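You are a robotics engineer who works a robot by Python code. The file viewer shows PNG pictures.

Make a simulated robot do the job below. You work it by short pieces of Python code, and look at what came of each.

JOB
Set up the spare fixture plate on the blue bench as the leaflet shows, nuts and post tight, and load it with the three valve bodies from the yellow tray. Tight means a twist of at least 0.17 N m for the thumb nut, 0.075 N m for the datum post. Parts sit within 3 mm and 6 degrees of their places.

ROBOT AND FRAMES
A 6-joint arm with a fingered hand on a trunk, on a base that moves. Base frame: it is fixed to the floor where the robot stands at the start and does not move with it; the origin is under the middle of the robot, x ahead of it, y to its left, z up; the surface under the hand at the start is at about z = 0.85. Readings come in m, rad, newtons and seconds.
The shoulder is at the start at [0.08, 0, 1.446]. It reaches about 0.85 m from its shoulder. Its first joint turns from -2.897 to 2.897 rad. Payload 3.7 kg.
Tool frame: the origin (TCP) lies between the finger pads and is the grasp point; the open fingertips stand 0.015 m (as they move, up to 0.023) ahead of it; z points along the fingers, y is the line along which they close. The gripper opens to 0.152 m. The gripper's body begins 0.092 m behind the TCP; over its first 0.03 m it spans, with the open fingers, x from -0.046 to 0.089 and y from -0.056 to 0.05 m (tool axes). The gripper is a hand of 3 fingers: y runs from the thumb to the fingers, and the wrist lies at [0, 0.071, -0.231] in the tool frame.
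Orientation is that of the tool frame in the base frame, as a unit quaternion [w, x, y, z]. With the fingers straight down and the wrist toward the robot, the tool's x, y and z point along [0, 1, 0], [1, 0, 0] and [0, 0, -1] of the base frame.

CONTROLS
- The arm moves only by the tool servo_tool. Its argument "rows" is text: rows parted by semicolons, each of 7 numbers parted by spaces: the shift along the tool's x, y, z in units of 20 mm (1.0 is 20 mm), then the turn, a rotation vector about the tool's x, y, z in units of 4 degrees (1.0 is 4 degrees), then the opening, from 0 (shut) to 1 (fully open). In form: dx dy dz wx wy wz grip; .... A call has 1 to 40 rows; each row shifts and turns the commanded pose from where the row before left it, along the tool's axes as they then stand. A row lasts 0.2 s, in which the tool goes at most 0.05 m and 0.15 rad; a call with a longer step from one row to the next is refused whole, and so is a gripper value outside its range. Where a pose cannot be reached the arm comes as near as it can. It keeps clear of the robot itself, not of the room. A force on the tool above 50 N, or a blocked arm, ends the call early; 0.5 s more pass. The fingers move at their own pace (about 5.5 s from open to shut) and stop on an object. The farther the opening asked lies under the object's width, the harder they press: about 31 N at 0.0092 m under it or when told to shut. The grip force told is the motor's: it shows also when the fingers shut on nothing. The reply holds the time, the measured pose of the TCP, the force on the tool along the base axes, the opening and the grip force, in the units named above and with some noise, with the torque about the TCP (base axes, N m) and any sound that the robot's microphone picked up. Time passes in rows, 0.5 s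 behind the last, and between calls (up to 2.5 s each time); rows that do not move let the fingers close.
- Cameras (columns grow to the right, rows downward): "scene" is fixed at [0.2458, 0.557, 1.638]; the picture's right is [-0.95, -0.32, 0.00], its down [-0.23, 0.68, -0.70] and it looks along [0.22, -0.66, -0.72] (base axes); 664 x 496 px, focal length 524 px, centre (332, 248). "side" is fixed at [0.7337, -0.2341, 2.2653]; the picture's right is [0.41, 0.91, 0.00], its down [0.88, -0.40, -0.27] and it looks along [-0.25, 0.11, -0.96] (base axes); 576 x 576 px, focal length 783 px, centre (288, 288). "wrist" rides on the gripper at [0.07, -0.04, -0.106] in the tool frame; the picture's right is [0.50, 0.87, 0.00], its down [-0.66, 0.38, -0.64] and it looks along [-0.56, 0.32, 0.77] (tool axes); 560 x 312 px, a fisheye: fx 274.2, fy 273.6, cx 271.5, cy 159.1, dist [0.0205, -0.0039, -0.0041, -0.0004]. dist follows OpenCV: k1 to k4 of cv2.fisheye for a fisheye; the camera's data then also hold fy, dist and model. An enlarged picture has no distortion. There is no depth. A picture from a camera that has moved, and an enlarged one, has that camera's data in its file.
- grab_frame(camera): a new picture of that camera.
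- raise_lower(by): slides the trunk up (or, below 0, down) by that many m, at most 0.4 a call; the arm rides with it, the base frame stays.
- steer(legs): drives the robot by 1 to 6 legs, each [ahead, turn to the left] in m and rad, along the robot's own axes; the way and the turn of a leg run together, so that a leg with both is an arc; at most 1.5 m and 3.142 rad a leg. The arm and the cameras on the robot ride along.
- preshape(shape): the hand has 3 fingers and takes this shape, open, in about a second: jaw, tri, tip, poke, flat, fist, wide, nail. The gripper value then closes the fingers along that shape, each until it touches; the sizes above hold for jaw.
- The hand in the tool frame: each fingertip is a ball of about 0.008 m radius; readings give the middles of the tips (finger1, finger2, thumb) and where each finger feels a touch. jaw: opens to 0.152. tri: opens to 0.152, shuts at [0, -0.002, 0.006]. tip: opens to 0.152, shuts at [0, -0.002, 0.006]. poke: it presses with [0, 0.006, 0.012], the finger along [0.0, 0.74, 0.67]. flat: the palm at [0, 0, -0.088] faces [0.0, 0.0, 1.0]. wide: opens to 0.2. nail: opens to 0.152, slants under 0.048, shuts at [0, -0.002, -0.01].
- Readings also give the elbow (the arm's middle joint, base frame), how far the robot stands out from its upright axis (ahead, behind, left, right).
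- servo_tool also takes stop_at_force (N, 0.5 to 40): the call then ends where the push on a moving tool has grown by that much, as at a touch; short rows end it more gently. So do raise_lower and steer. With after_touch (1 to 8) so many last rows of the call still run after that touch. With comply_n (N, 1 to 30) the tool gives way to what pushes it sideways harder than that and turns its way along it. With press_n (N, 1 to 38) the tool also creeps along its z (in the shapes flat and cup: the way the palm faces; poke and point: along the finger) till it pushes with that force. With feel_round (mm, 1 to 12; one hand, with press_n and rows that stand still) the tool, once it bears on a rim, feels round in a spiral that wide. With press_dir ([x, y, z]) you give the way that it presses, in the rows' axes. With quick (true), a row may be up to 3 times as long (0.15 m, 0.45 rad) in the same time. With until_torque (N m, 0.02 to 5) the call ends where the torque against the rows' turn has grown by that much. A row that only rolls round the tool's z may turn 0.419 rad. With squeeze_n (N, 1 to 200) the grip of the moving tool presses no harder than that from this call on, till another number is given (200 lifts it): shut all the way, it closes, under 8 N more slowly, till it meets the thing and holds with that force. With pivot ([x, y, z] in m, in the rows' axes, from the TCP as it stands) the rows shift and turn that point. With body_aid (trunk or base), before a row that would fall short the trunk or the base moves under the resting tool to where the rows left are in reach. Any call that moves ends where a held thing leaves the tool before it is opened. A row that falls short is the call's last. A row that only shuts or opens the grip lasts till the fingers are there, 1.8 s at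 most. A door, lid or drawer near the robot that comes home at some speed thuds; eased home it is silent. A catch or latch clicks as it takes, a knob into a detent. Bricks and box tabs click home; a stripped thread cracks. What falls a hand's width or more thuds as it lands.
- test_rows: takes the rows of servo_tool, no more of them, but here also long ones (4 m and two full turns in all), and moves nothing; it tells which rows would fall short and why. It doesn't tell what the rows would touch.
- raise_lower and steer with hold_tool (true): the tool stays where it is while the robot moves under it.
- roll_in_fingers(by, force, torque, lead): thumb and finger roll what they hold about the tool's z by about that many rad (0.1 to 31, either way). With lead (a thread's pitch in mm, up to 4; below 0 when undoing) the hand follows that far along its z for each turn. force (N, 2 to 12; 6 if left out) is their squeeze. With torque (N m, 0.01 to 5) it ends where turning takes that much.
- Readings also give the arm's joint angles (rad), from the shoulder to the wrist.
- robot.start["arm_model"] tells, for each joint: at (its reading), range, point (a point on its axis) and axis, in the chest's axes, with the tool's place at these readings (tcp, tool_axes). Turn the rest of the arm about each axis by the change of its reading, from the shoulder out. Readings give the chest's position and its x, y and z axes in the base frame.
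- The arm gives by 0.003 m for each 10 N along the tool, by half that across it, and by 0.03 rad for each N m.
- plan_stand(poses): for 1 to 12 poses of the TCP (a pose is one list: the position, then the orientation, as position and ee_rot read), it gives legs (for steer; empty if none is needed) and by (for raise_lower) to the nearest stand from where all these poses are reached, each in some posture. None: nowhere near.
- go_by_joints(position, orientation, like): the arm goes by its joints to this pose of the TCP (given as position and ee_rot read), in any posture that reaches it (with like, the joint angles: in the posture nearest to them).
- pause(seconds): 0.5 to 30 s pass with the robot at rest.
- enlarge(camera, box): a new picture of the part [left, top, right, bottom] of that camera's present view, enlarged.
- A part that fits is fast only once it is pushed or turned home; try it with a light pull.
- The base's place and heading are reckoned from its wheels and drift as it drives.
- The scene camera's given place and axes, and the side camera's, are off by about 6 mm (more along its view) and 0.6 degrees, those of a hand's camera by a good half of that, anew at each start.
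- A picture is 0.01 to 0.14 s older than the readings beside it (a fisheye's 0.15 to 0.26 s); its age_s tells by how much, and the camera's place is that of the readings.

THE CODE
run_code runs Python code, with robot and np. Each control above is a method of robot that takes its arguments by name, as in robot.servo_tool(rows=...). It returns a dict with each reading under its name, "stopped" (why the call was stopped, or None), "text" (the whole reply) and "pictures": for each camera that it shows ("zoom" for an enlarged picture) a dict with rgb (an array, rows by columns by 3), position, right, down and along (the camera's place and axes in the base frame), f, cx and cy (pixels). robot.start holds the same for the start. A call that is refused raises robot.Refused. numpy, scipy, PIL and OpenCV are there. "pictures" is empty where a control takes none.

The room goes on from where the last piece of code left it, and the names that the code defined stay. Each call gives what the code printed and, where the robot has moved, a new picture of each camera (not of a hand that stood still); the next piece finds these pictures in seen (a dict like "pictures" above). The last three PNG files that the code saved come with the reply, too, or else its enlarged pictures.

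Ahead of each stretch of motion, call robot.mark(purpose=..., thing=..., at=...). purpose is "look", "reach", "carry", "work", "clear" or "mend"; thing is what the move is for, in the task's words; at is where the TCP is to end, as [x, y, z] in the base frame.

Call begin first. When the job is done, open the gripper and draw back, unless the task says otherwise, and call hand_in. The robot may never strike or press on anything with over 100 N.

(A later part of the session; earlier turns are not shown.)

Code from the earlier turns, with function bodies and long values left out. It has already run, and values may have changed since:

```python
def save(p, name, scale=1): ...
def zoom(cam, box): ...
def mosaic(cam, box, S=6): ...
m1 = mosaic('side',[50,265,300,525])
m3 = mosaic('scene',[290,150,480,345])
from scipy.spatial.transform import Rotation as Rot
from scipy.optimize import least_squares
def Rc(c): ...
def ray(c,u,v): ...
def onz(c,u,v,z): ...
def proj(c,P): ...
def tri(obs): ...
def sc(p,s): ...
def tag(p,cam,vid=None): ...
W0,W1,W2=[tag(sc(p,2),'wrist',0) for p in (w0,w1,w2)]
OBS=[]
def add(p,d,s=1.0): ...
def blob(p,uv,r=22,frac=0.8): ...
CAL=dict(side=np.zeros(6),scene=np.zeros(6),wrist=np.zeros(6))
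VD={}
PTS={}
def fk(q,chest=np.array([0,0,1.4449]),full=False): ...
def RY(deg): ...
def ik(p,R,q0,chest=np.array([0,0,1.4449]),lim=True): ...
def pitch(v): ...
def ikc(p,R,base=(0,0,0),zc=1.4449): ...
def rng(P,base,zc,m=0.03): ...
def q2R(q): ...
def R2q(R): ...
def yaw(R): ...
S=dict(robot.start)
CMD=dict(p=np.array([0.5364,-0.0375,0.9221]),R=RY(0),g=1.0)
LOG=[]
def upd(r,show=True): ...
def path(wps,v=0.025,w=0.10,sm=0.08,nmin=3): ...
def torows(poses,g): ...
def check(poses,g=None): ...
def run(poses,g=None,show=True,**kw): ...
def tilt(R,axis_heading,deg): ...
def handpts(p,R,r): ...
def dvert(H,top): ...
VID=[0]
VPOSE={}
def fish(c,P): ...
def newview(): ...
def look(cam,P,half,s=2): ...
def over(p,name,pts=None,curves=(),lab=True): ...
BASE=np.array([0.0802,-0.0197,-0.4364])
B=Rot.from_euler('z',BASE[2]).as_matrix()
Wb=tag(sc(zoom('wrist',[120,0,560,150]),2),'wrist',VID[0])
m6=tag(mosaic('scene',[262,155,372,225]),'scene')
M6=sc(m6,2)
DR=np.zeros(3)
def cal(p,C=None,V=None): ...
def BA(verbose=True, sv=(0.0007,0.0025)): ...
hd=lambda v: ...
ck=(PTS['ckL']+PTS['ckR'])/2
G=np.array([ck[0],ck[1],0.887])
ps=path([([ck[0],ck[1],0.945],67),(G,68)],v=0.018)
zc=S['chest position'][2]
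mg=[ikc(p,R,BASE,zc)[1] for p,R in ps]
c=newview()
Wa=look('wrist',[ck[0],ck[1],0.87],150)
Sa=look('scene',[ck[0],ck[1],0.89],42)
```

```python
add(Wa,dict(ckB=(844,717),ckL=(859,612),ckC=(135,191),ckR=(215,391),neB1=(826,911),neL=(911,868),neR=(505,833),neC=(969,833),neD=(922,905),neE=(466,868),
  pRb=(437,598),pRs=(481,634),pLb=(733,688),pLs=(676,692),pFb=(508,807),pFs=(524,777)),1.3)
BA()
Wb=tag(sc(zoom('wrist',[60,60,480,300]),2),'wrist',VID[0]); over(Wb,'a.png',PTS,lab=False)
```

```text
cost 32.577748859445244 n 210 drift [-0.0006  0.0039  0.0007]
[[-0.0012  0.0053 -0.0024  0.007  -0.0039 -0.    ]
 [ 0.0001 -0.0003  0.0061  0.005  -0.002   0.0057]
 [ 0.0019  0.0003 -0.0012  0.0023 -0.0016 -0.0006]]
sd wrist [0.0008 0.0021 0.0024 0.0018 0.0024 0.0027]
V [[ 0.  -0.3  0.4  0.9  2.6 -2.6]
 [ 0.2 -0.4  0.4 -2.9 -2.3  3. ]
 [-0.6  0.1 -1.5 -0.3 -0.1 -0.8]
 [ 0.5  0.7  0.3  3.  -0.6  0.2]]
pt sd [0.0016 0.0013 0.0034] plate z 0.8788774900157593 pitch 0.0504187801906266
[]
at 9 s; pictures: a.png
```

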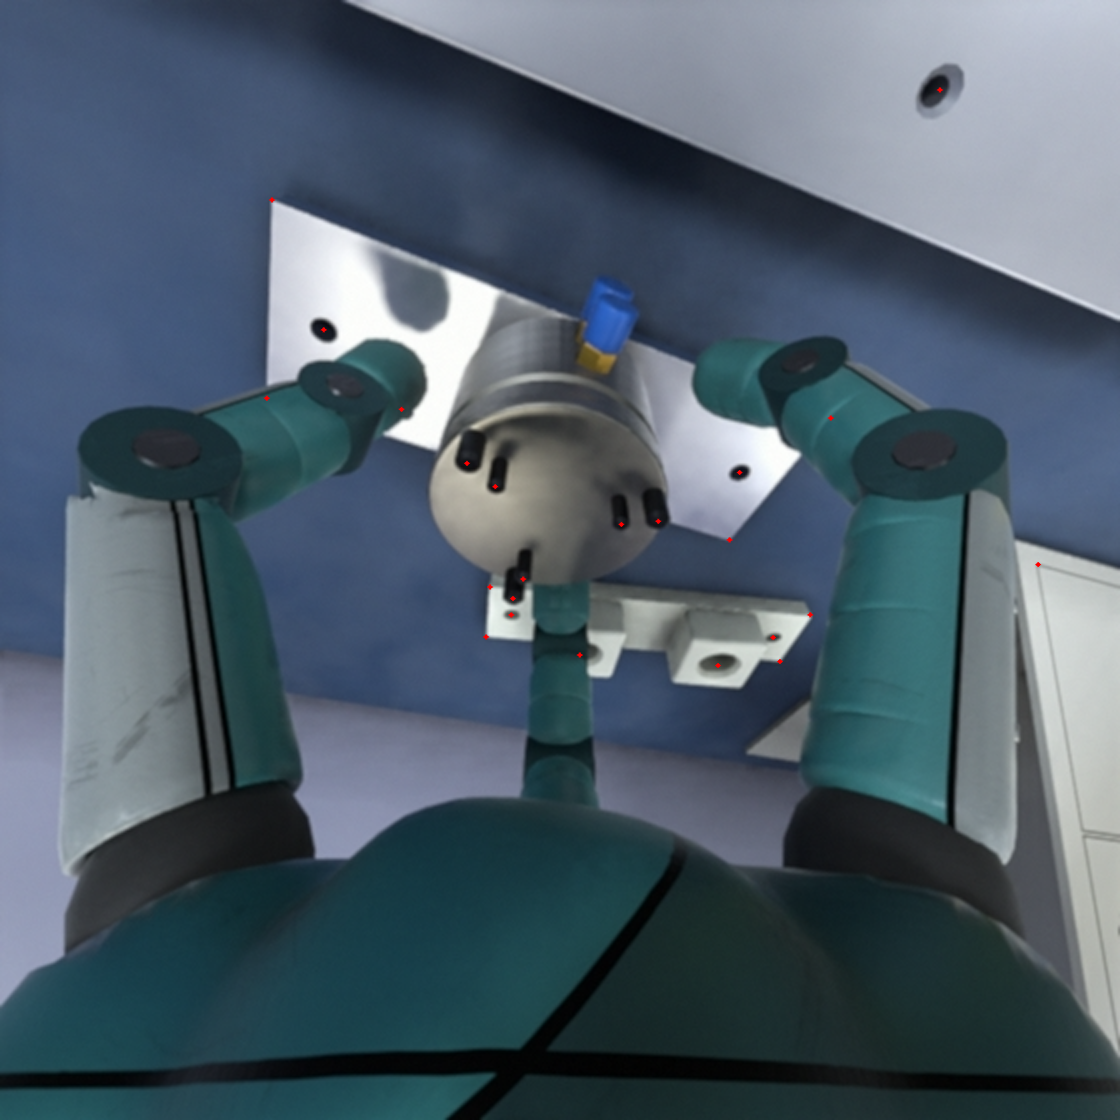

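```python
VPOSE[0]=dict(cam=tag({k:v for k,v in robot.start['pictures']['wrist'].items() if k!='rgb'},'wrist',0),S=dict(robot.start))
for v in sorted(VPOSE):
    c=VPOSE[v]['cam']; s=VPOSE[v]['S']; R=q2R(s['ee_rot']); print(v,R.T@(c['position']-np.array(s['position'])),(Rc(c)@R).ravel())
ck=(PTS['ckL']+PTS['ckR'])/2; print(ck)
CMD['p']=np.array([0.5592,-0.3431,0.887])
G=np.array([ck[0],ck[1],0.887])
robot.mark(purpose='reach',thing='chuck',at=list(map(float,G)))
ps=path([(G,68)],nmin=2)+[(G,RY(68))]*2
r=run(ps,[0.47,0.44,0.0,0.0])
c=newview()
Wa=look('wrist',[ck[0],ck[1],0.87],150); over(Wa,'a.png',PTS)
```

```text
0 [ 0.072  -0.0399 -0.1049] [ 0.5005  0.8657  0.0004 -0.662   0.383  -0.6442 -0.5579  0.3221  0.7649]
1 [ 0.0712 -0.0406 -0.1039] [ 0.5     0.866   0.0007 -0.6614  0.3824 -0.6452 -0.559   0.3221  0.764 ]
2 [ 0.0721 -0.0396 -0.1045] [ 0.501   0.8654  0.0005 -0.6627  0.384  -0.643  -0.5566  0.3218  0.7659]
3 [ 0.0706 -0.0431 -0.1045] [ 0.4997  0.8662 -0.0008 -0.6642  0.3826 -0.6423 -0.556   0.3215  0.7665]
[ 0.5581 -0.3472  0.8545]
t: 11.5
position: [0.5588, -0.3485, 0.8854]
ee_rot: [0.002, 0.194, 0.981, 0.002]
wrist_force: [-0.4, 0.0, -0.1]
mean force: [-0.25, -0.53, 0.17]
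torque: [0.05, -0.01, -0.01]
grip_width: 0.0494
grip_force: 31.8
shape: jaw
fingertips: [[0.0302, 0.0176, 0.0057], [-0.0294, 0.0158, 0.0058], [-0.0008, -0.0306, 0.0052]]
touch: [[0.0263, 0.015, 0.0055], [-0.0244, 0.0136, 0.0057], [0.0005, -0.0246, 0.0047]]
joint angles: [0.058, 0.667, 0.0, 0.721, -0.709, -1.363, -1.531]
elbow: [0.3647, -0.1611, 1.1987]
joints allow a turn about the tool's z of: [0.175, -1.222]
trunk travel left (down, up): [-0.806, 0.034]
robot x, y, heading: [0.079, -0.0139, -0.431]
stands out: [0.639, 0.268, 0.304, 0.304]
chest position: [0.081, -0.018, 1.4469]
chest axes: [[0.9062, -0.4229, -0.0006], [0.4229, 0.9062, 0.0002], [0.0005, -0.0004, 1.0]]
>> yaw 67.63 tool z [ 0.0047  0.0031 -1.    ] | cmd [ 0.5581 -0.3472  0.887 ] 68.00 | err mm [ 0.7 -1.3 -1.6]
ckA (997,531) ckB (836,717) ckL (854,615) neA (464,789) neB0 (603,894) neB1 (817,910) neC (959,831) neD (911,902) neL (901,866) ckC (136,200) ckD (123,502) ckH (332,519) ckR (213,398) neE (457,865) neR (497,832) pFb (509,816) pFs (526,786) pLb (737,699) pLs (680,704) pRb (444,612) pRs (486,647)
at 11 s; pictures: scene, wrist, side, a.png
```

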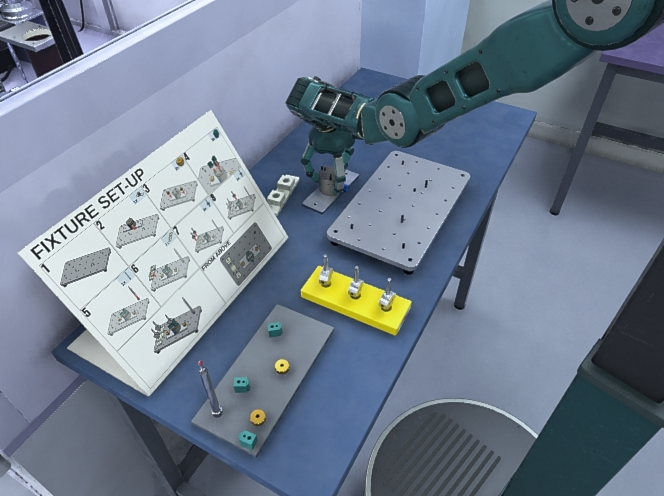

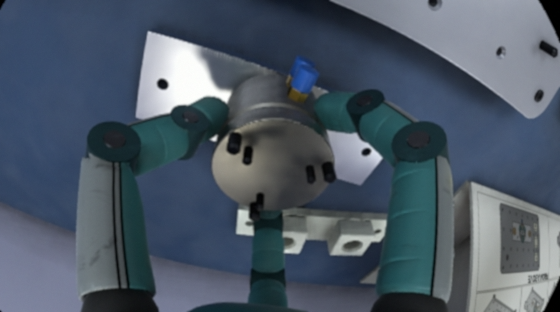

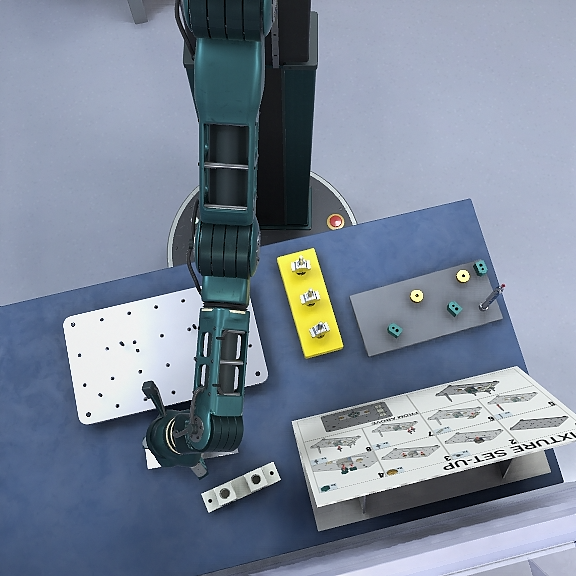

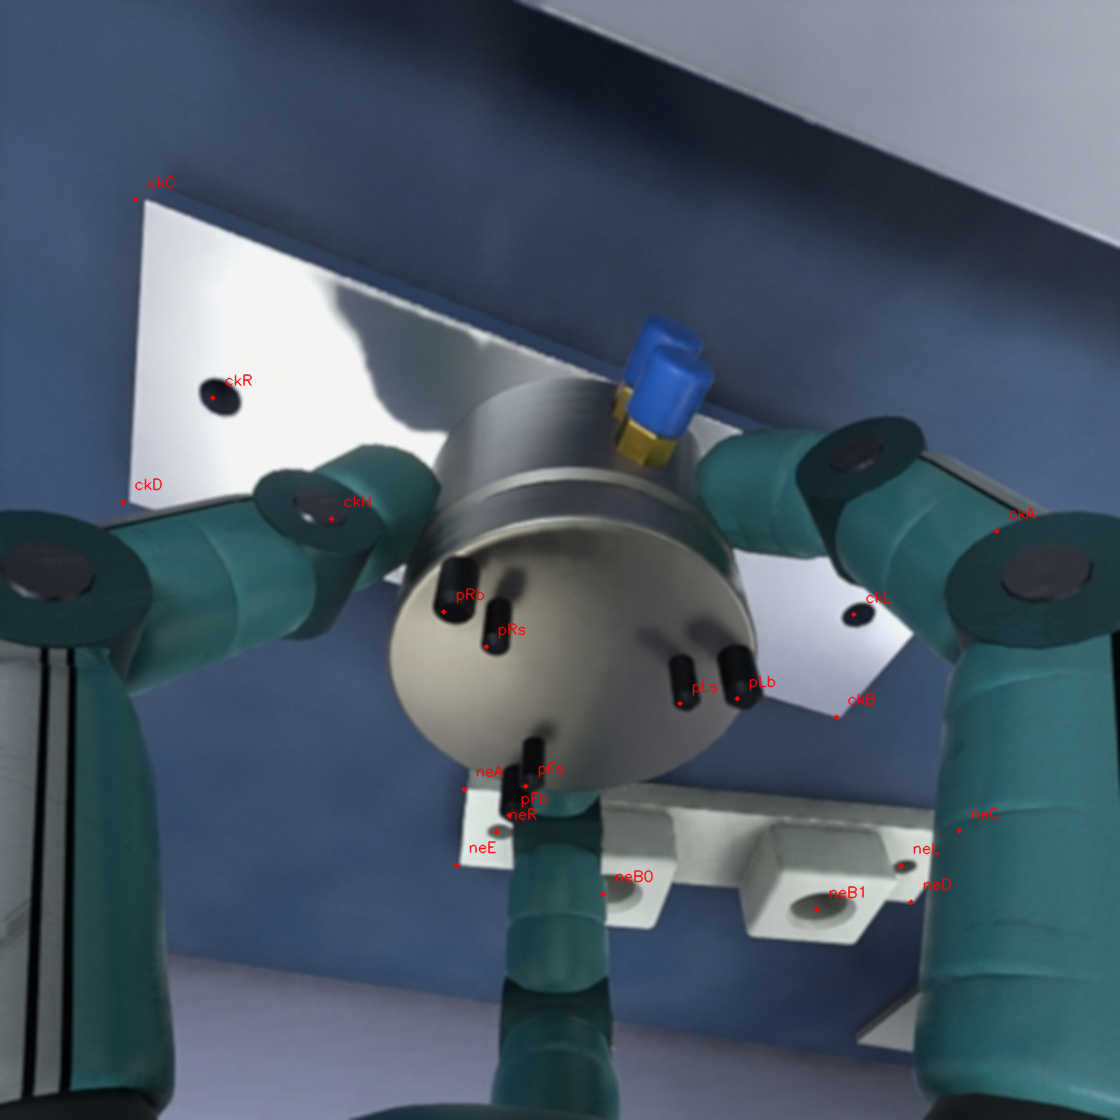

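```python
add(Wa,dict(ckB=(840,717),ckL=(858,614),ckC=(145,200),ckD=(129,501),ckR=(220,397),neB1=(822,909),neL=(905,866),neR=(501,832),neE=(461,866),
  pRb=(454,614),pRs=(495,646),pLb=(745,698),pLs=(686,702),pFs=(532,782)),1.3)
add(m1,dict(stL=(863.5,362.5),stR=(425,466),dow=(524,511.5),nd0=(1062.5,214.5),nd1=(1147,584)))
add(m3,dict(stL=(676,391),stR=(820,182),dow=(748,231),nd0=(683,561),nd1=(372,445)))
BA()
ck=(PTS['ckL']+PTS['ckR'])/2; st=(PTS['stL']+PTS['stR'])/2; dyaw=hd(PTS['stL']-PTS['stR'])-hd(PTS['ckL']-PTS['ckR']); print(ck,st,dyaw,np.linalg.norm(PTS['stL']-PTS['stR']),np.linalg.norm(PTS['ckL']-PTS['ckR']))
Zr=lambda d:Rot.from_euler('z',d,degrees=True).as_matrix()
CK={n:Zr(hd(PTS['ckL']-PTS['ckR'])).T@(PTS[n]-ck) for n in PTS if n[:2]=='ck' or n[0]=='p'}
print(CK)
def ok(ps,m=0.03):
    mg=[ikc(p,R,BASE,S['chest position'][2])[1] for p,R in ps]
    if min(mg)<=m: print(np.round(mg,2))
    assert min(mg)>m
    return ps
BASE=np.array([0.0805,-0.0183,-0.4366])
T=CMD['p']+np.r_[(st-ck)[:2],0.058]
ps=ok(path([(CMD['p']+[0,0,0.075],68),(T+[0,0,0.02],68+dyaw),(T,68+dyaw)],v=0.018))
robot.mark(purpose='carry',thing='chuck',at=[float(T[0]),float(T[1]),0.919])
r=run(ps)
c=newview()
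Wa=look('wrist',[st[0],st[1],0.90],150); over(Wa,'a.png',PTS)
Sa=look('scene',[st[0],st[1],0.91],42); over(Sa,'b.png',PTS)
```

```text
cost 39.17468151378992 n 234 drift [-0.0006  0.0042  0.0007]
[[-0.0015  0.0053 -0.0022  0.007  -0.0037 -0.0001]
 [ 0.     -0.0003  0.0063  0.005  -0.0019  0.0057]
 [ 0.0019  0.0003 -0.0012  0.0025 -0.0015 -0.0006]]
sd wrist [0.0008 0.0021 0.0024 0.0018 0.0024 0.0027]
V [[ 0.  -0.3  0.4  0.9  2.5 -2.6]
 [ 0.2 -0.4  0.4 -3.1 -2.2  3.1]
 [-0.3  0.  -1.5 -0.4  0.1 -0.5]
 [ 0.8  0.6  0.4  2.9 -0.3  0.3]
 [-0.6  0.1 -0.2  0.4 -0.4 -0.3]]
pt sd [0.0015 0.0013 0.0033] plate z 0.8788848667744412 pitch 0.05040842622499444
[]
[ 0.558  -0.3468  0.8544] [ 0.3586 -0.324   0.8993] 3.5238433399680247 0.13306533573195098 0.13292896092487094
{'ckA': array([0.0806, 0.0282, 0.    ]), 'ckB': array([ 0.0807, -0.028 ,  0.0002]), 'ckL': array([0.0665, 0.    , 0.    ]), 'ckC': array([-0.0805,  0.0281, -0.    ]), 'ckD': array([-0.0805, -0.0281, -0.0002]), 'ckH': array([-0.0423, -0.017 ,  0.0002]), 'ckR': array([-0.0665,  0.    , -0.    ]), 'pFb': array([-0.    , -0.0248,  0.054 ]), 'pFs': array([-0.0001, -0.0167,  0.0539]), 'pLb': array([0.0214, 0.0123, 0.0541]), 'pLs': array([0.0143, 0.0082, 0.0538]), 'pRb': array([-0.0214,  0.0125,  0.0547]), 'pRs': array([-0.0145,  0.0082,  0.0538])}
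t: 14.8
position: [0.3846, -0.3269, 0.9664]
ee_rot: [0.001, 0.17, 0.985, 0.0]
wrist_force: [0.7, 0.3, -0.2]
torque: [0.02, 0.0, 0.02]
grip_width: 0.0796
grip_force: 0.0
shape: jaw
fingertips: [[0.0154, 0.0085, 0.0048], [-0.0142, 0.0081, 0.0037], [0.0001, -0.0176, 0.0049]]
joint angles: [0.25, 0.133, 0.0, 1.901, -0.658, -1.714, -2.122]
elbow: [0.2134, -0.1025, 1.1139]
joints allow a turn about the tool's z of: [0.524, -0.873]
trunk travel left (down, up): [-0.806, 0.034]
robot x, y, heading: [0.079, -0.0139, -0.431]
stands out: [0.463, 0.268, 0.304, 0.304]
chest position: [0.0809, -0.018, 1.4469]
chest axes: [[0.9062, -0.4229, 0.0001], [0.4229, 0.9062, 0.0003], [-0.0002, -0.0002, 1.0]]
stopped in row 16: the held thing left the tool; the commanded pose is now the measured one
>> yaw 70.42 tool z [ 0.002  -0.0003 -1.    ] | cmd [ 0.3587 -0.3244  0.945 ] 71.52 | err mm [25.9 -2.5 21.4]
ckA (598,923) ckB (539,997) ckL (537,953) h01 (1089,370) h02 (898,273) h03 (679,161) h04 (423,31) h10 (1073,649) h11 (922,588) h12 (753,521) h13 (564,444) h14 (349,358) h15 (105,259) h20 (937,792) h21 (800,747) h22 (650,697) h23 (484,641) h24 (299,579) h25 (93,511) h31 (716,857) h32 (579,818) h33 (430,774) h34 (266,727) h35 (86,675) lfBR (792,1024) s30 (842,901) neA (342,1024) neB0 (417,1085) neB1 (538,1096) neC (623,1054) neD (605,1091) neL (594,1071) ckC (200,801) ckD (175,896) ckH (276,907) ckR (224,862) neE (338,1064) neR (360,1047) pFb (349,1061) pFs (356,1050) pLb (439,1023) pLs (416,1024) pRb (320,994) pRs (337,1004) dow (340,451) nd1 (836,861) stL (815,573) stR (224,340) 
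h02 (822,909) h03 (926,742) h04 (1025,584) h05 (1118,434) h11 (416,977) h12 (532,806) h13 (643,645) h14 (748,492) h15 (847,346) h16 (941,208) h21 (132,872) h22 (254,707) h23 (370,551) h24 (480,403) h25 (584,262) h26 (683,128) h32 (9,620) h33 (129,468) h34 (243,324) h35 (352,188) s06 (1226,287) ckC (4,278) dow (660,443) stL (518,758) stR (802,346)
at 16 s; pictures: scene, wrist, side, a.png, b.png
```

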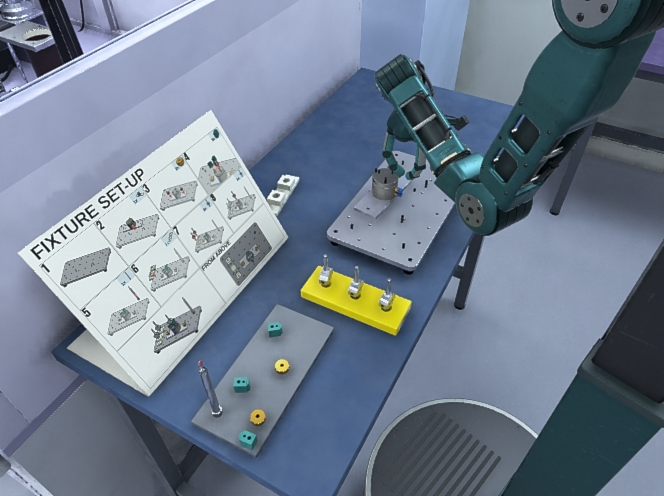

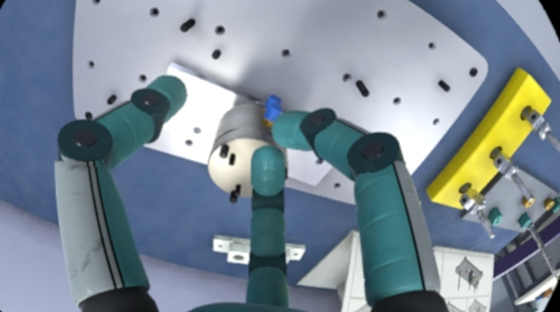

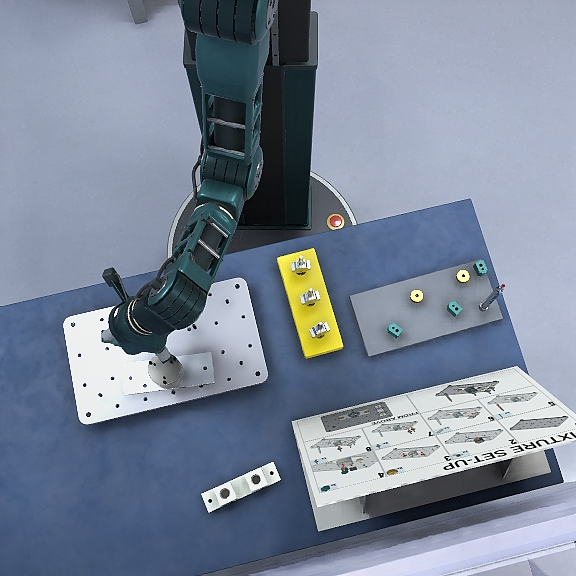

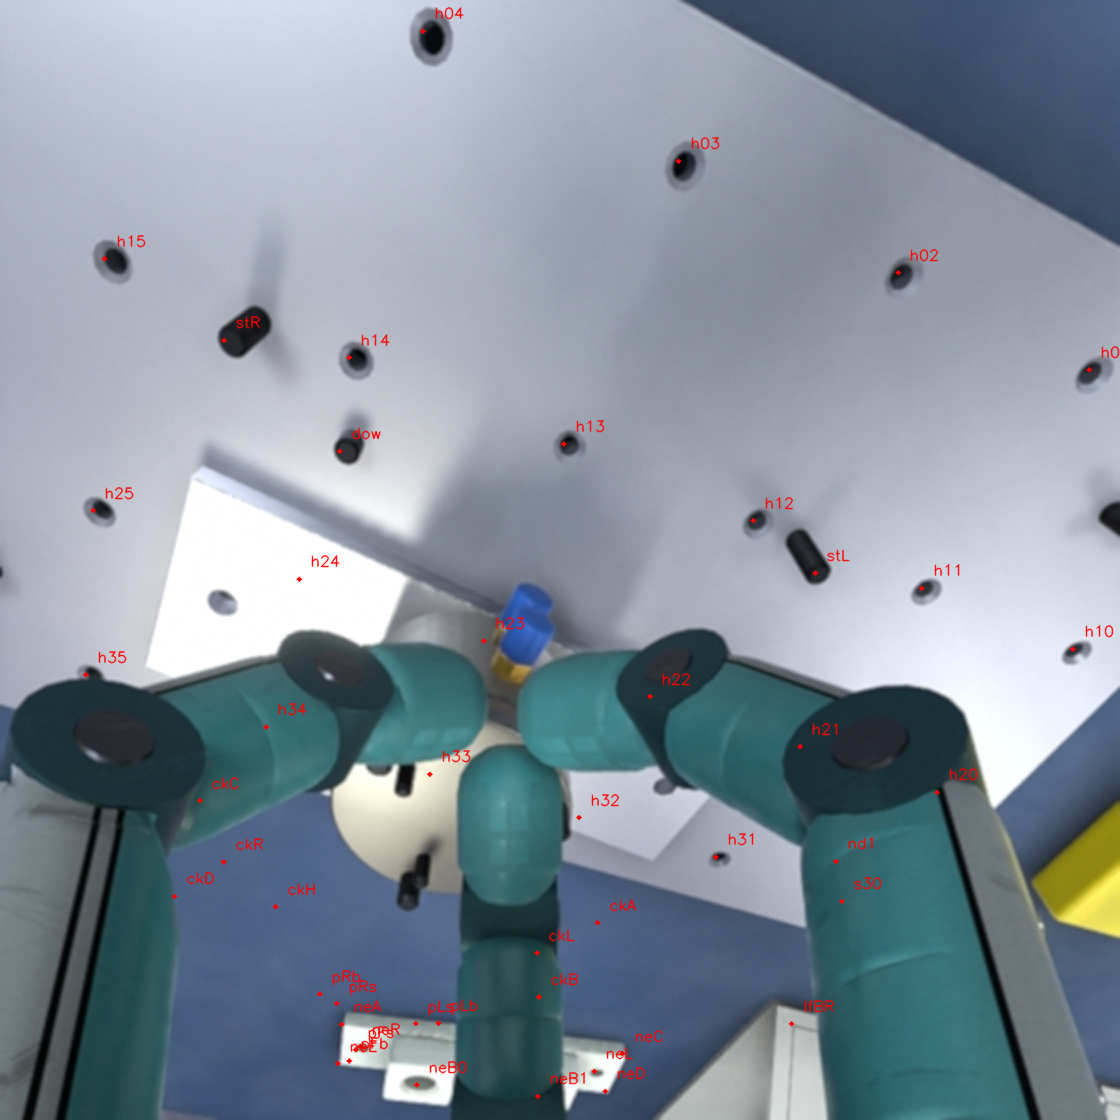

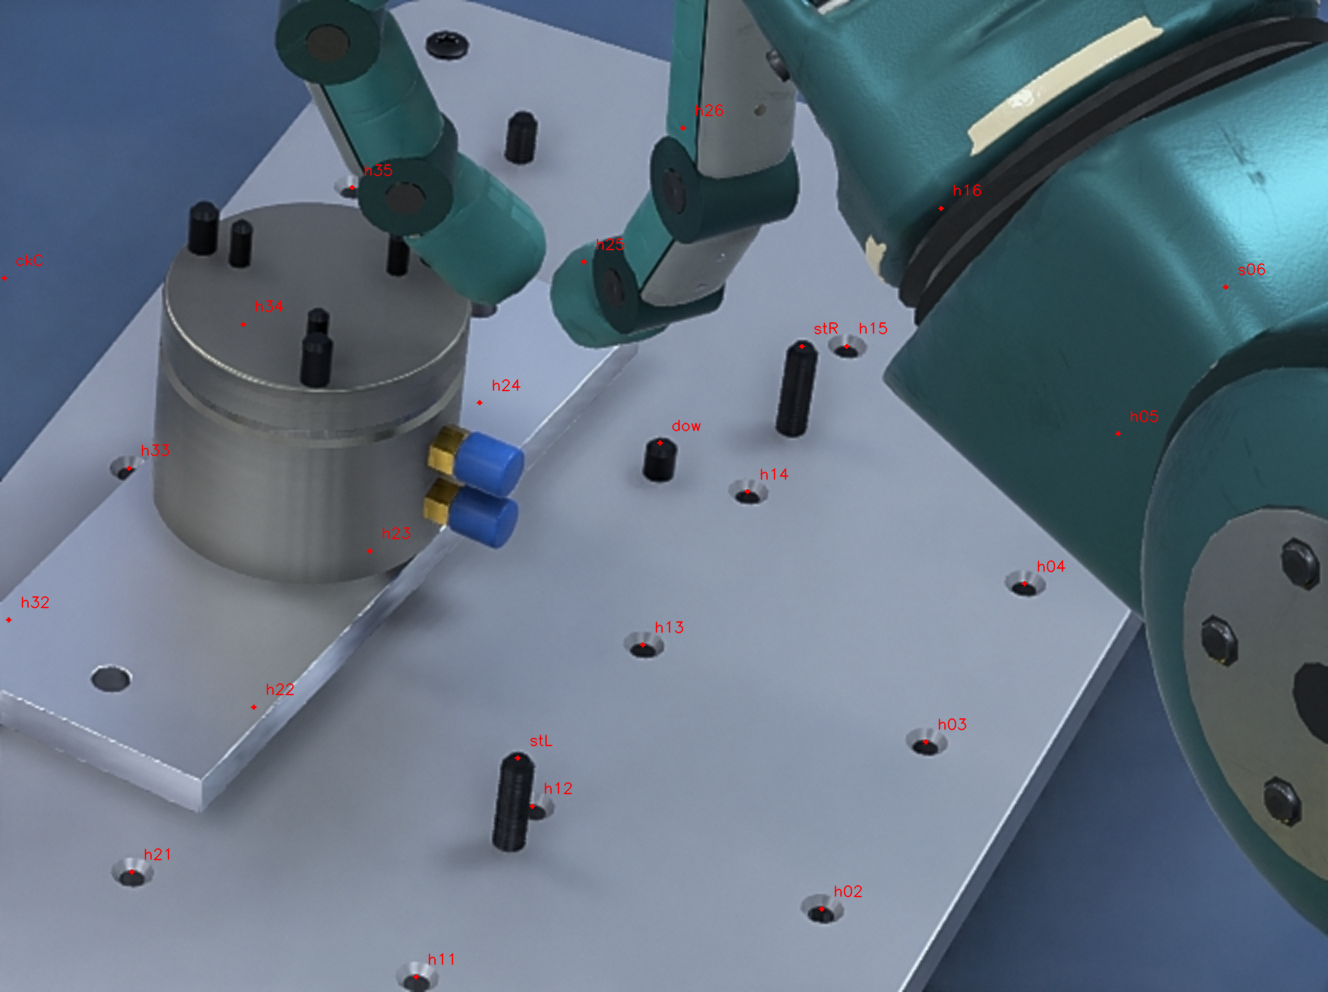

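```python
Wa5,Sa5=Wa,Sa
save(r['pictures']['wrist'],'c.png',2) if 'wrist' in r['pictures'] else print(r['pictures'].keys())
c=newview(); print(c['position'],VPOSE[VID[0]-1]['cam']['position'])
Wa=look('wrist',[0.42,-0.33,0.90],150); over(Wa,'a.png',PTS,lab=False)
Da=look('side',[0.42,-0.335,0.89],55); over(Da,'b.png',PTS)
```

```text
dict_keys([])
[ 0.3033 -0.3412  1.0714] [ 0.303  -0.3418  1.0708]
h04 (200,4) h11 (1113,105) h12 (830,172) h13 (544,239) h14 (258,307) h22 (894,478) h23 (606,547) h24 (317,615) h25 (27,685) h32 (954,762) h33 (664,832) h34 (372,902) h35 (79,973) dow (286,390) stL (879,130) stR (114,311)
at 18 s; pictures: a.png, b.png
```

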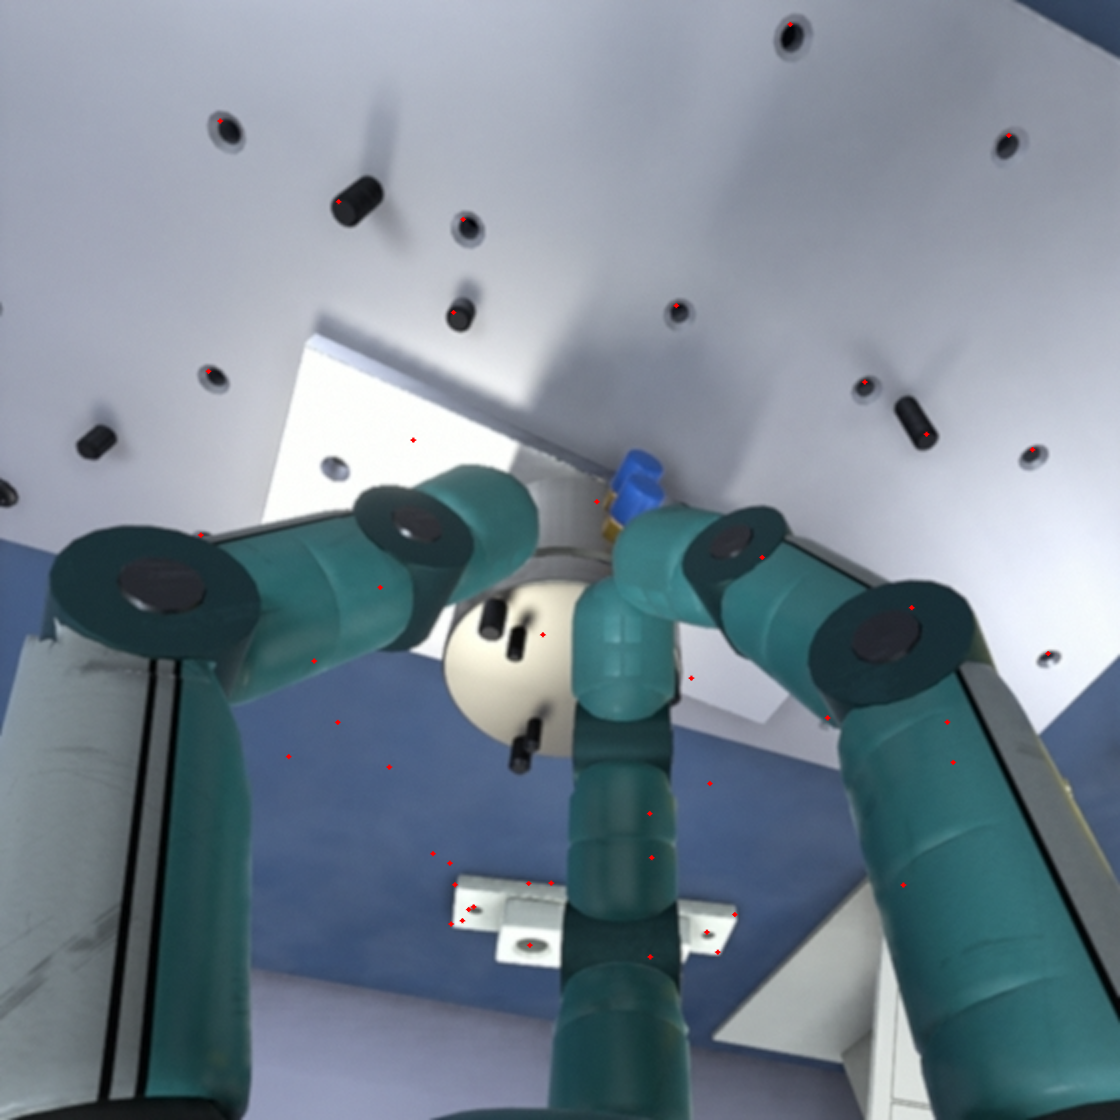

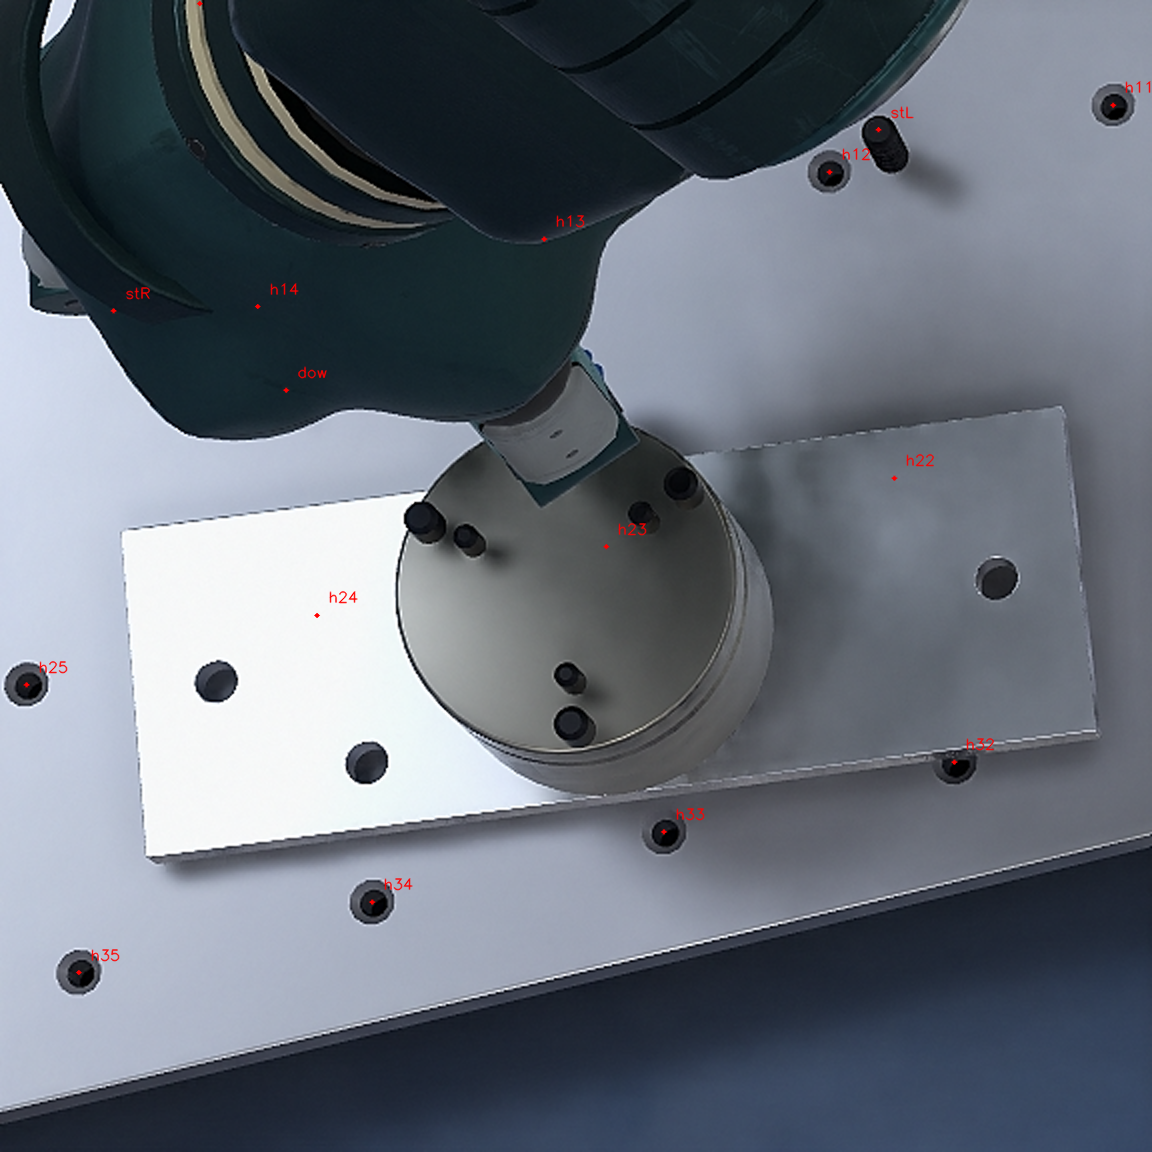

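```python
add(Wa5,dict(h04=(431,36),h03=(685,165),h02=(903,276),h15=(112,262),h14=(356,360),h13=(569,446),h12=(758,523),h11=(926,591),h10=(1077,653),h25=(99,512),h31=(720,859),stR=(232,344),dow=(346,453),stL=(818,575),neA=(346,1023),neB0=(418,1084),neL=(597,1072),neC=(627,1054)),1.3)
add(Wa,dict(h03=(793,37),h02=(1009,146),h15=(227,132),h14=(468,229),h13=(680,314),h12=(866,389),h11=(1034,457),h25=(213,379),h20=(1049,659),stR=(343,214),dow=(459,321),stL=(926,441),pst=(90,448),neB0=(531,947),neL=(708,935),neC=(736,917)),1.3)
add(Sa5,dict(pst=(523,117),s36=(447,44)),2); add(m1,dict(pst=(298.5,777)))
BA()
def fitpose(model,obs,x0,free=(0,1,2,3,4,5)):
    cs=[(cal(p),d) for p,d in obs]; x0=np.array(x0,float); free=list(free)
    def full(y):
        x=x0.copy(); x[free]=y; return x
    def RR(x): return Rot.from_rotvec([x[4],x[5],0],degrees=True).as_matrix()@Zr(x[3])
    def f(y):
        x=full(y); R=RR(x)
        return np.concatenate([proj(c,x[:3]+R@model[n])[0]-uv for c,d in cs for n,uv in d.items()])
    s=least_squares(f,x0[free],x_scale=np.array([.001]*3+[1]*3)[free],loss='soft_l1',f_scale=2); x=full(s.x)
    print('pose',x,'res',np.round(s.fun,1)); return x,RR(x)
x,Rk=fitpose(CK,[(Da,dict(ckA=(1063,406),ckB=(1098,731),ckC=(121,530),ckD=(147,857),ckL=(996,578),ckR=(216,681),ckH=(367,763),pFb=(570,722),pRb=(421,518))),
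 (Sa5,dict(ckA=(201,779),ckL=(111,679),pFb=(204,208),pLb=(317,339))),(Wa,dict(ckC=(306,343),ckR=(335,468),ckB=(765,723)))],[0.42,-0.33,0.887,75,0,0])
print(st, (PTS['stL']+PTS['stR'])/2)
```

```text
cost 50.46550881881102 n 272 drift [0.0002 0.0036 0.0002]
[[-0.0013  0.0056  0.0018  0.0072 -0.0034  0.0011]
 [-0.0012 -0.001   0.0089  0.0046 -0.0009  0.0063]
 [ 0.0021  0.0008 -0.0014  0.0027 -0.0031 -0.0001]]
sd wrist [0.0008 0.002  0.0024 0.0015 0.002  0.0023]
V [[-0.  -0.3  0.4  1.   3.  -2.4]
 [ 0.2 -0.5  0.6 -2.9 -1.2  3.7]
 [-0.2  0.1 -1.1 -0.4  0.5  0.2]
 [ 1.   0.8  0.4  2.5  0.1  0.8]
 [-0.4  0.3 -0.2  0.   0.   0.2]
 [-0.3  0.2  0.1 -0.4 -2.1 -1.6]
 [-0.  -0.6 -0.5  0.9 -1.  -0.5]]
pt sd [0.0011 0.001  0.0032] plate z 0.8798465708896446 pitch 0.05023753416594633
[]
pose [ 0.4298 -0.3335  0.8878 73.332   0.1932  0.1254] res [ 0.2 -1.   0.7 -1.2 -0.3  0.  -1.   0.6  1.8 -0.  -0.   0.7 -0.3 -1.   0.1  1.6 -2.6 -2.6 -0.5  2.2 -1.4 -0.3 -0.7  0.2 -0.5 -0.1 -1.9 -0.3  0.5 -1.  -1.3
  1.6]
[ 0.3586 -0.324   0.8993] [ 0.3596 -0.3237  0.9001]
at 18 s; pictures: none, as the robot has not moved
```

```python
xk=x.copy()
print(LOG[-1].keys())
r=upd(robot.pause(seconds=0.5))
c=newview(); save(c,'a.png',2)
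Sb=look('scene',[0.385,-0.327,0.98],42); save(Sb,'b.png')
```

```text
dict_keys(['stopped', 'text', 't', 'position', 'ee_rot', 'wrist_force', 'torque', 'grip_width', 'grip_force', 'shape', 'fingertips', 'joint angles', 'elbow', "joints allow a turn about the tool's z of", 'trunk travel left (down, up)', 'robot x, y, heading', 'stands out', 'chest position', 'chest axes', 'stopped in row 16'])
t: 18.4
position: [0.3843, -0.3267, 0.9662]
ee_rot: [0.0, 0.169, 0.986, 0.0]
wrist_force: [0.3, 0.2, -0.5]
mean force: [-0.1, 0.27, 0.04]
torque: [-0.01, 0.02, -0.03]
grip_width: 0.0
grip_force: 0.1
shape: jaw
fingertips: [[0.007, 0.0043, 0.0069], [-0.0069, 0.0033, 0.0081], [0.0001, -0.0101, 0.0065]]
joint angles: [0.25, 0.133, 0.0, 1.899, -0.658, -1.716, -2.124]
elbow: [0.2134, -0.1025, 1.1139]
trunk travel left (down, up): [-0.806, 0.034]
robot x, y, heading: [0.079, -0.0139, -0.431]
stands out: [0.46, 0.268, 0.304, 0.304]
chest position: [0.0812, -0.0177, 1.4468]
chest axes: [[0.9062, -0.4229, 0.0], [0.4229, 0.9062, 0.0], [0.0, 0.0, 1.0]]
>> yaw 70.55 tool z [ 0.  0. -1.] | cmd [ 0.3587 -0.3244  0.945 ] 71.52 | err mm [25.6 -2.3 21.2]
at 18 s; pictures: scene, wrist, side, a.png, b.png
```

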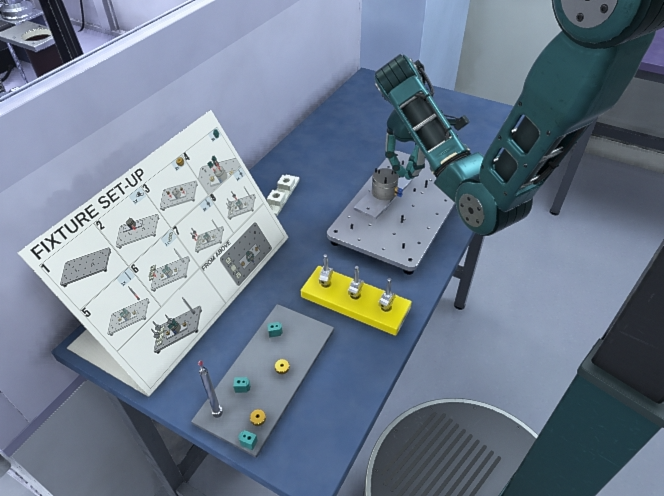

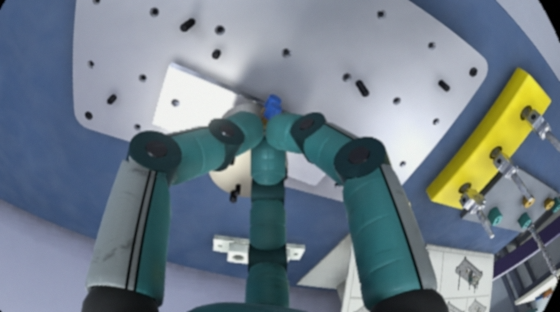

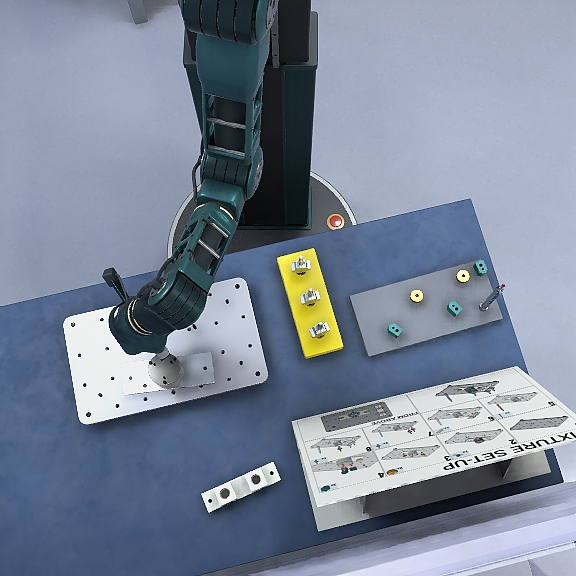

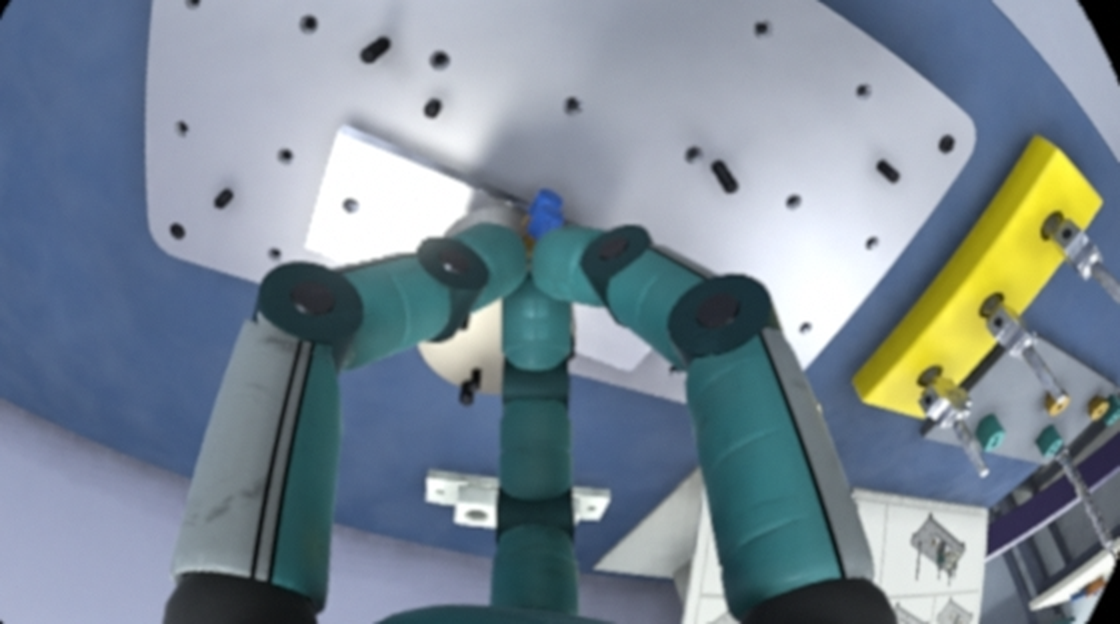

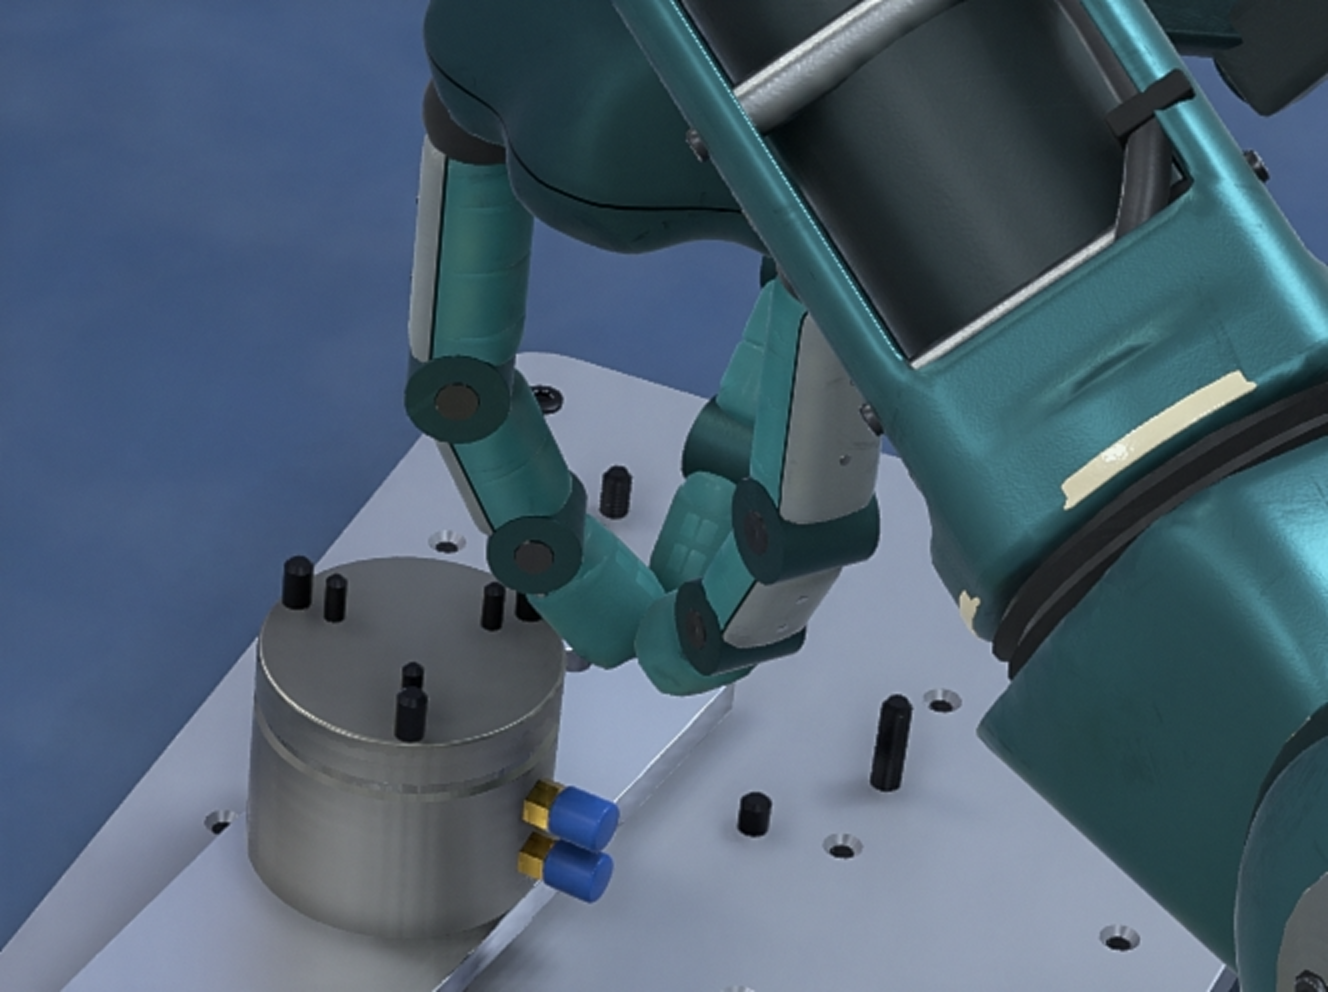

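```python
def fkw(q=None):
    q=np.array(S['joint angles']) if q is None else q
    p,R=fk(q,np.zeros(3)); B=Rot.from_euler('z',BASE[2]).as_matrix()
    return B@p+[BASE[0],BASE[1],S['chest position'][2]], B@R
BASE=np.array([0.0808,-0.018,-0.4366])
print(fkw()[0],yaw(fkw()[1]))
CMD.update(p=np.array([0.3844,-0.3268,0.9663]),R=RY(70.5))
def brief(r):
    R=q2R(r['ee_rot']); keys=['t','position','wrist_force','mean force','torque','grip_width','grip_force','fingertips','touch']
    print({k:r[k] for k in keys if k in r})
    skip=keys+['ee_rot','shape','joint angles','elbow','joints allow','trunk travel','robot x','stands out','chest']
    for l in r['text'].split('\n'):
        if not any(l.startswith(k+':') or (len(k)>4 and l.startswith(k)) for k in skip): print('  !!',l)
    print('>> yaw %.2f'%yaw(R),'z',R[:2,2],'| cmd',CMD['p'],'%.2f'%yaw(CMD['R']),'| err mm',np.round((np.array(r['position'])-CMD['p'])*1000,1),'fk',np.round((fkw()[0]-CMD['p'])*1000,1),'chest z',r['chest position'][2])
def upd(r,show=True):
    S.update({k:v for k,v in r.items() if k!='pictures'}); LOG.append({k:v for k,v in r.items() if k!='pictures'}); LOG[-1]['cmd']=dict(CMD)
    if show: brief(r)
    return r
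G=np.array([xk[0],xk[1],0.909])
robot.mark(purpose='mend',thing='chuck',at=list(map(float,G)))
r=run(ok(path([([xk[0]-0.005,xk[1],0.978],66)],v=0.018)),0.5)
r=upd(robot.preshape(shape='tri')); CMD['g']=1.0
r=run(ok(path([([xk[0],xk[1],0.95],65.3),(G,65.3)],v=0.006)),0.48)
c=newview()
KP=lambda x,R:{n:x[:3]+R@CK[n] for n in CK}
PL=lambda:{n:PTS[n] for n in PTS if n[0] in 'hs' or n in('dow','pst','nd0','nd1')}
Wa=look('wrist',[xk[0],xk[1],0.90],150); over(Wa,'a.png',{**PL(),**KP(xk,Rk)})
```

```text
[ 0.3848 -0.3278  0.9678] 70.56460687617083
{'t': 20.5, 'position': [0.4233, -0.3352, 0.9771], 'wrist_force': [0.4, 0.2, -0.1], 'torque': [0.01, -0.05, 0.04], 'grip_width': 0.076, 'grip_force': 0.0, 'fingertips': [[0.0399, 0.0227, 0.0067], [-0.0401, 0.0235, 0.0077], [0.0005, -0.0469, 0.006]]}
>> yaw 65.99 z [-0.0039  0.0008] | cmd [ 0.4248 -0.3335  0.978 ] 66.00 | err mm [-1.5 -1.7 -0.9] fk [-0.9 -2.2  0.3] chest z 1.4468
{'t': 21.4, 'position': [0.4238, -0.3351, 0.9775], 'wrist_force': [0.1, -0.1, 1.3], 'torque': [-0.01, -0.01, 0.0], 'grip_width': 0.1458, 'grip_force': 0.0, 'fingertips': [[0.0732, 0.0419, 0.0058], [-0.0716, 0.042, 0.0056], [0.0002, -0.0855, 0.0074]]}
>> yaw 65.99 z [-0.0039  0.0008] | cmd [ 0.4248 -0.3335  0.978 ] 66.00 | err mm [-1.  -1.6 -0.5] fk [ 0.1 -1.9  1. ] chest z 1.4468
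{'t': 24.8, 'position': [0.4295, -0.3342, 0.9074], 'wrist_force': [-0.9, 0.4, 0.5], 'torque': [0.0, 0.0, -0.03], 'grip_width': 0.0738, 'grip_force': 0.0, 'fingertips': [[0.0392, 0.0231, 0.0059], [-0.0392, 0.0233, 0.0059], [0.0, -0.0451, 0.0058]]}
>> yaw 65.51 z [-0.0024 -0.0015] | cmd [ 0.4298 -0.3335  0.909 ] 65.30 | err mm [-0.3 -0.7 -1.6] fk [ 0.9 -1.7 -0. ] chest z 1.4468
h12 (1034,194) h13 (720,82) h21 (1076,564) h22 (852,504) h23 (600,436) h24 (316,360) h31 (938,729) h32 (744,687) h33 (531,640) h34 (296,589) h35 (35,532) s30 (1114,778) dow (351,120) ckA (1024,550) ckB (849,740) ckL (870,635) ckC (107,187) ckD (97,507) ckH (319,528) ckR (192,399) pFb (501,854) pFs (519,823) pLb (750,737) pLs (687,741) pRb (431,644) pRs (477,679)
at 25 s; pictures: scene, wrist, side, a.png
```

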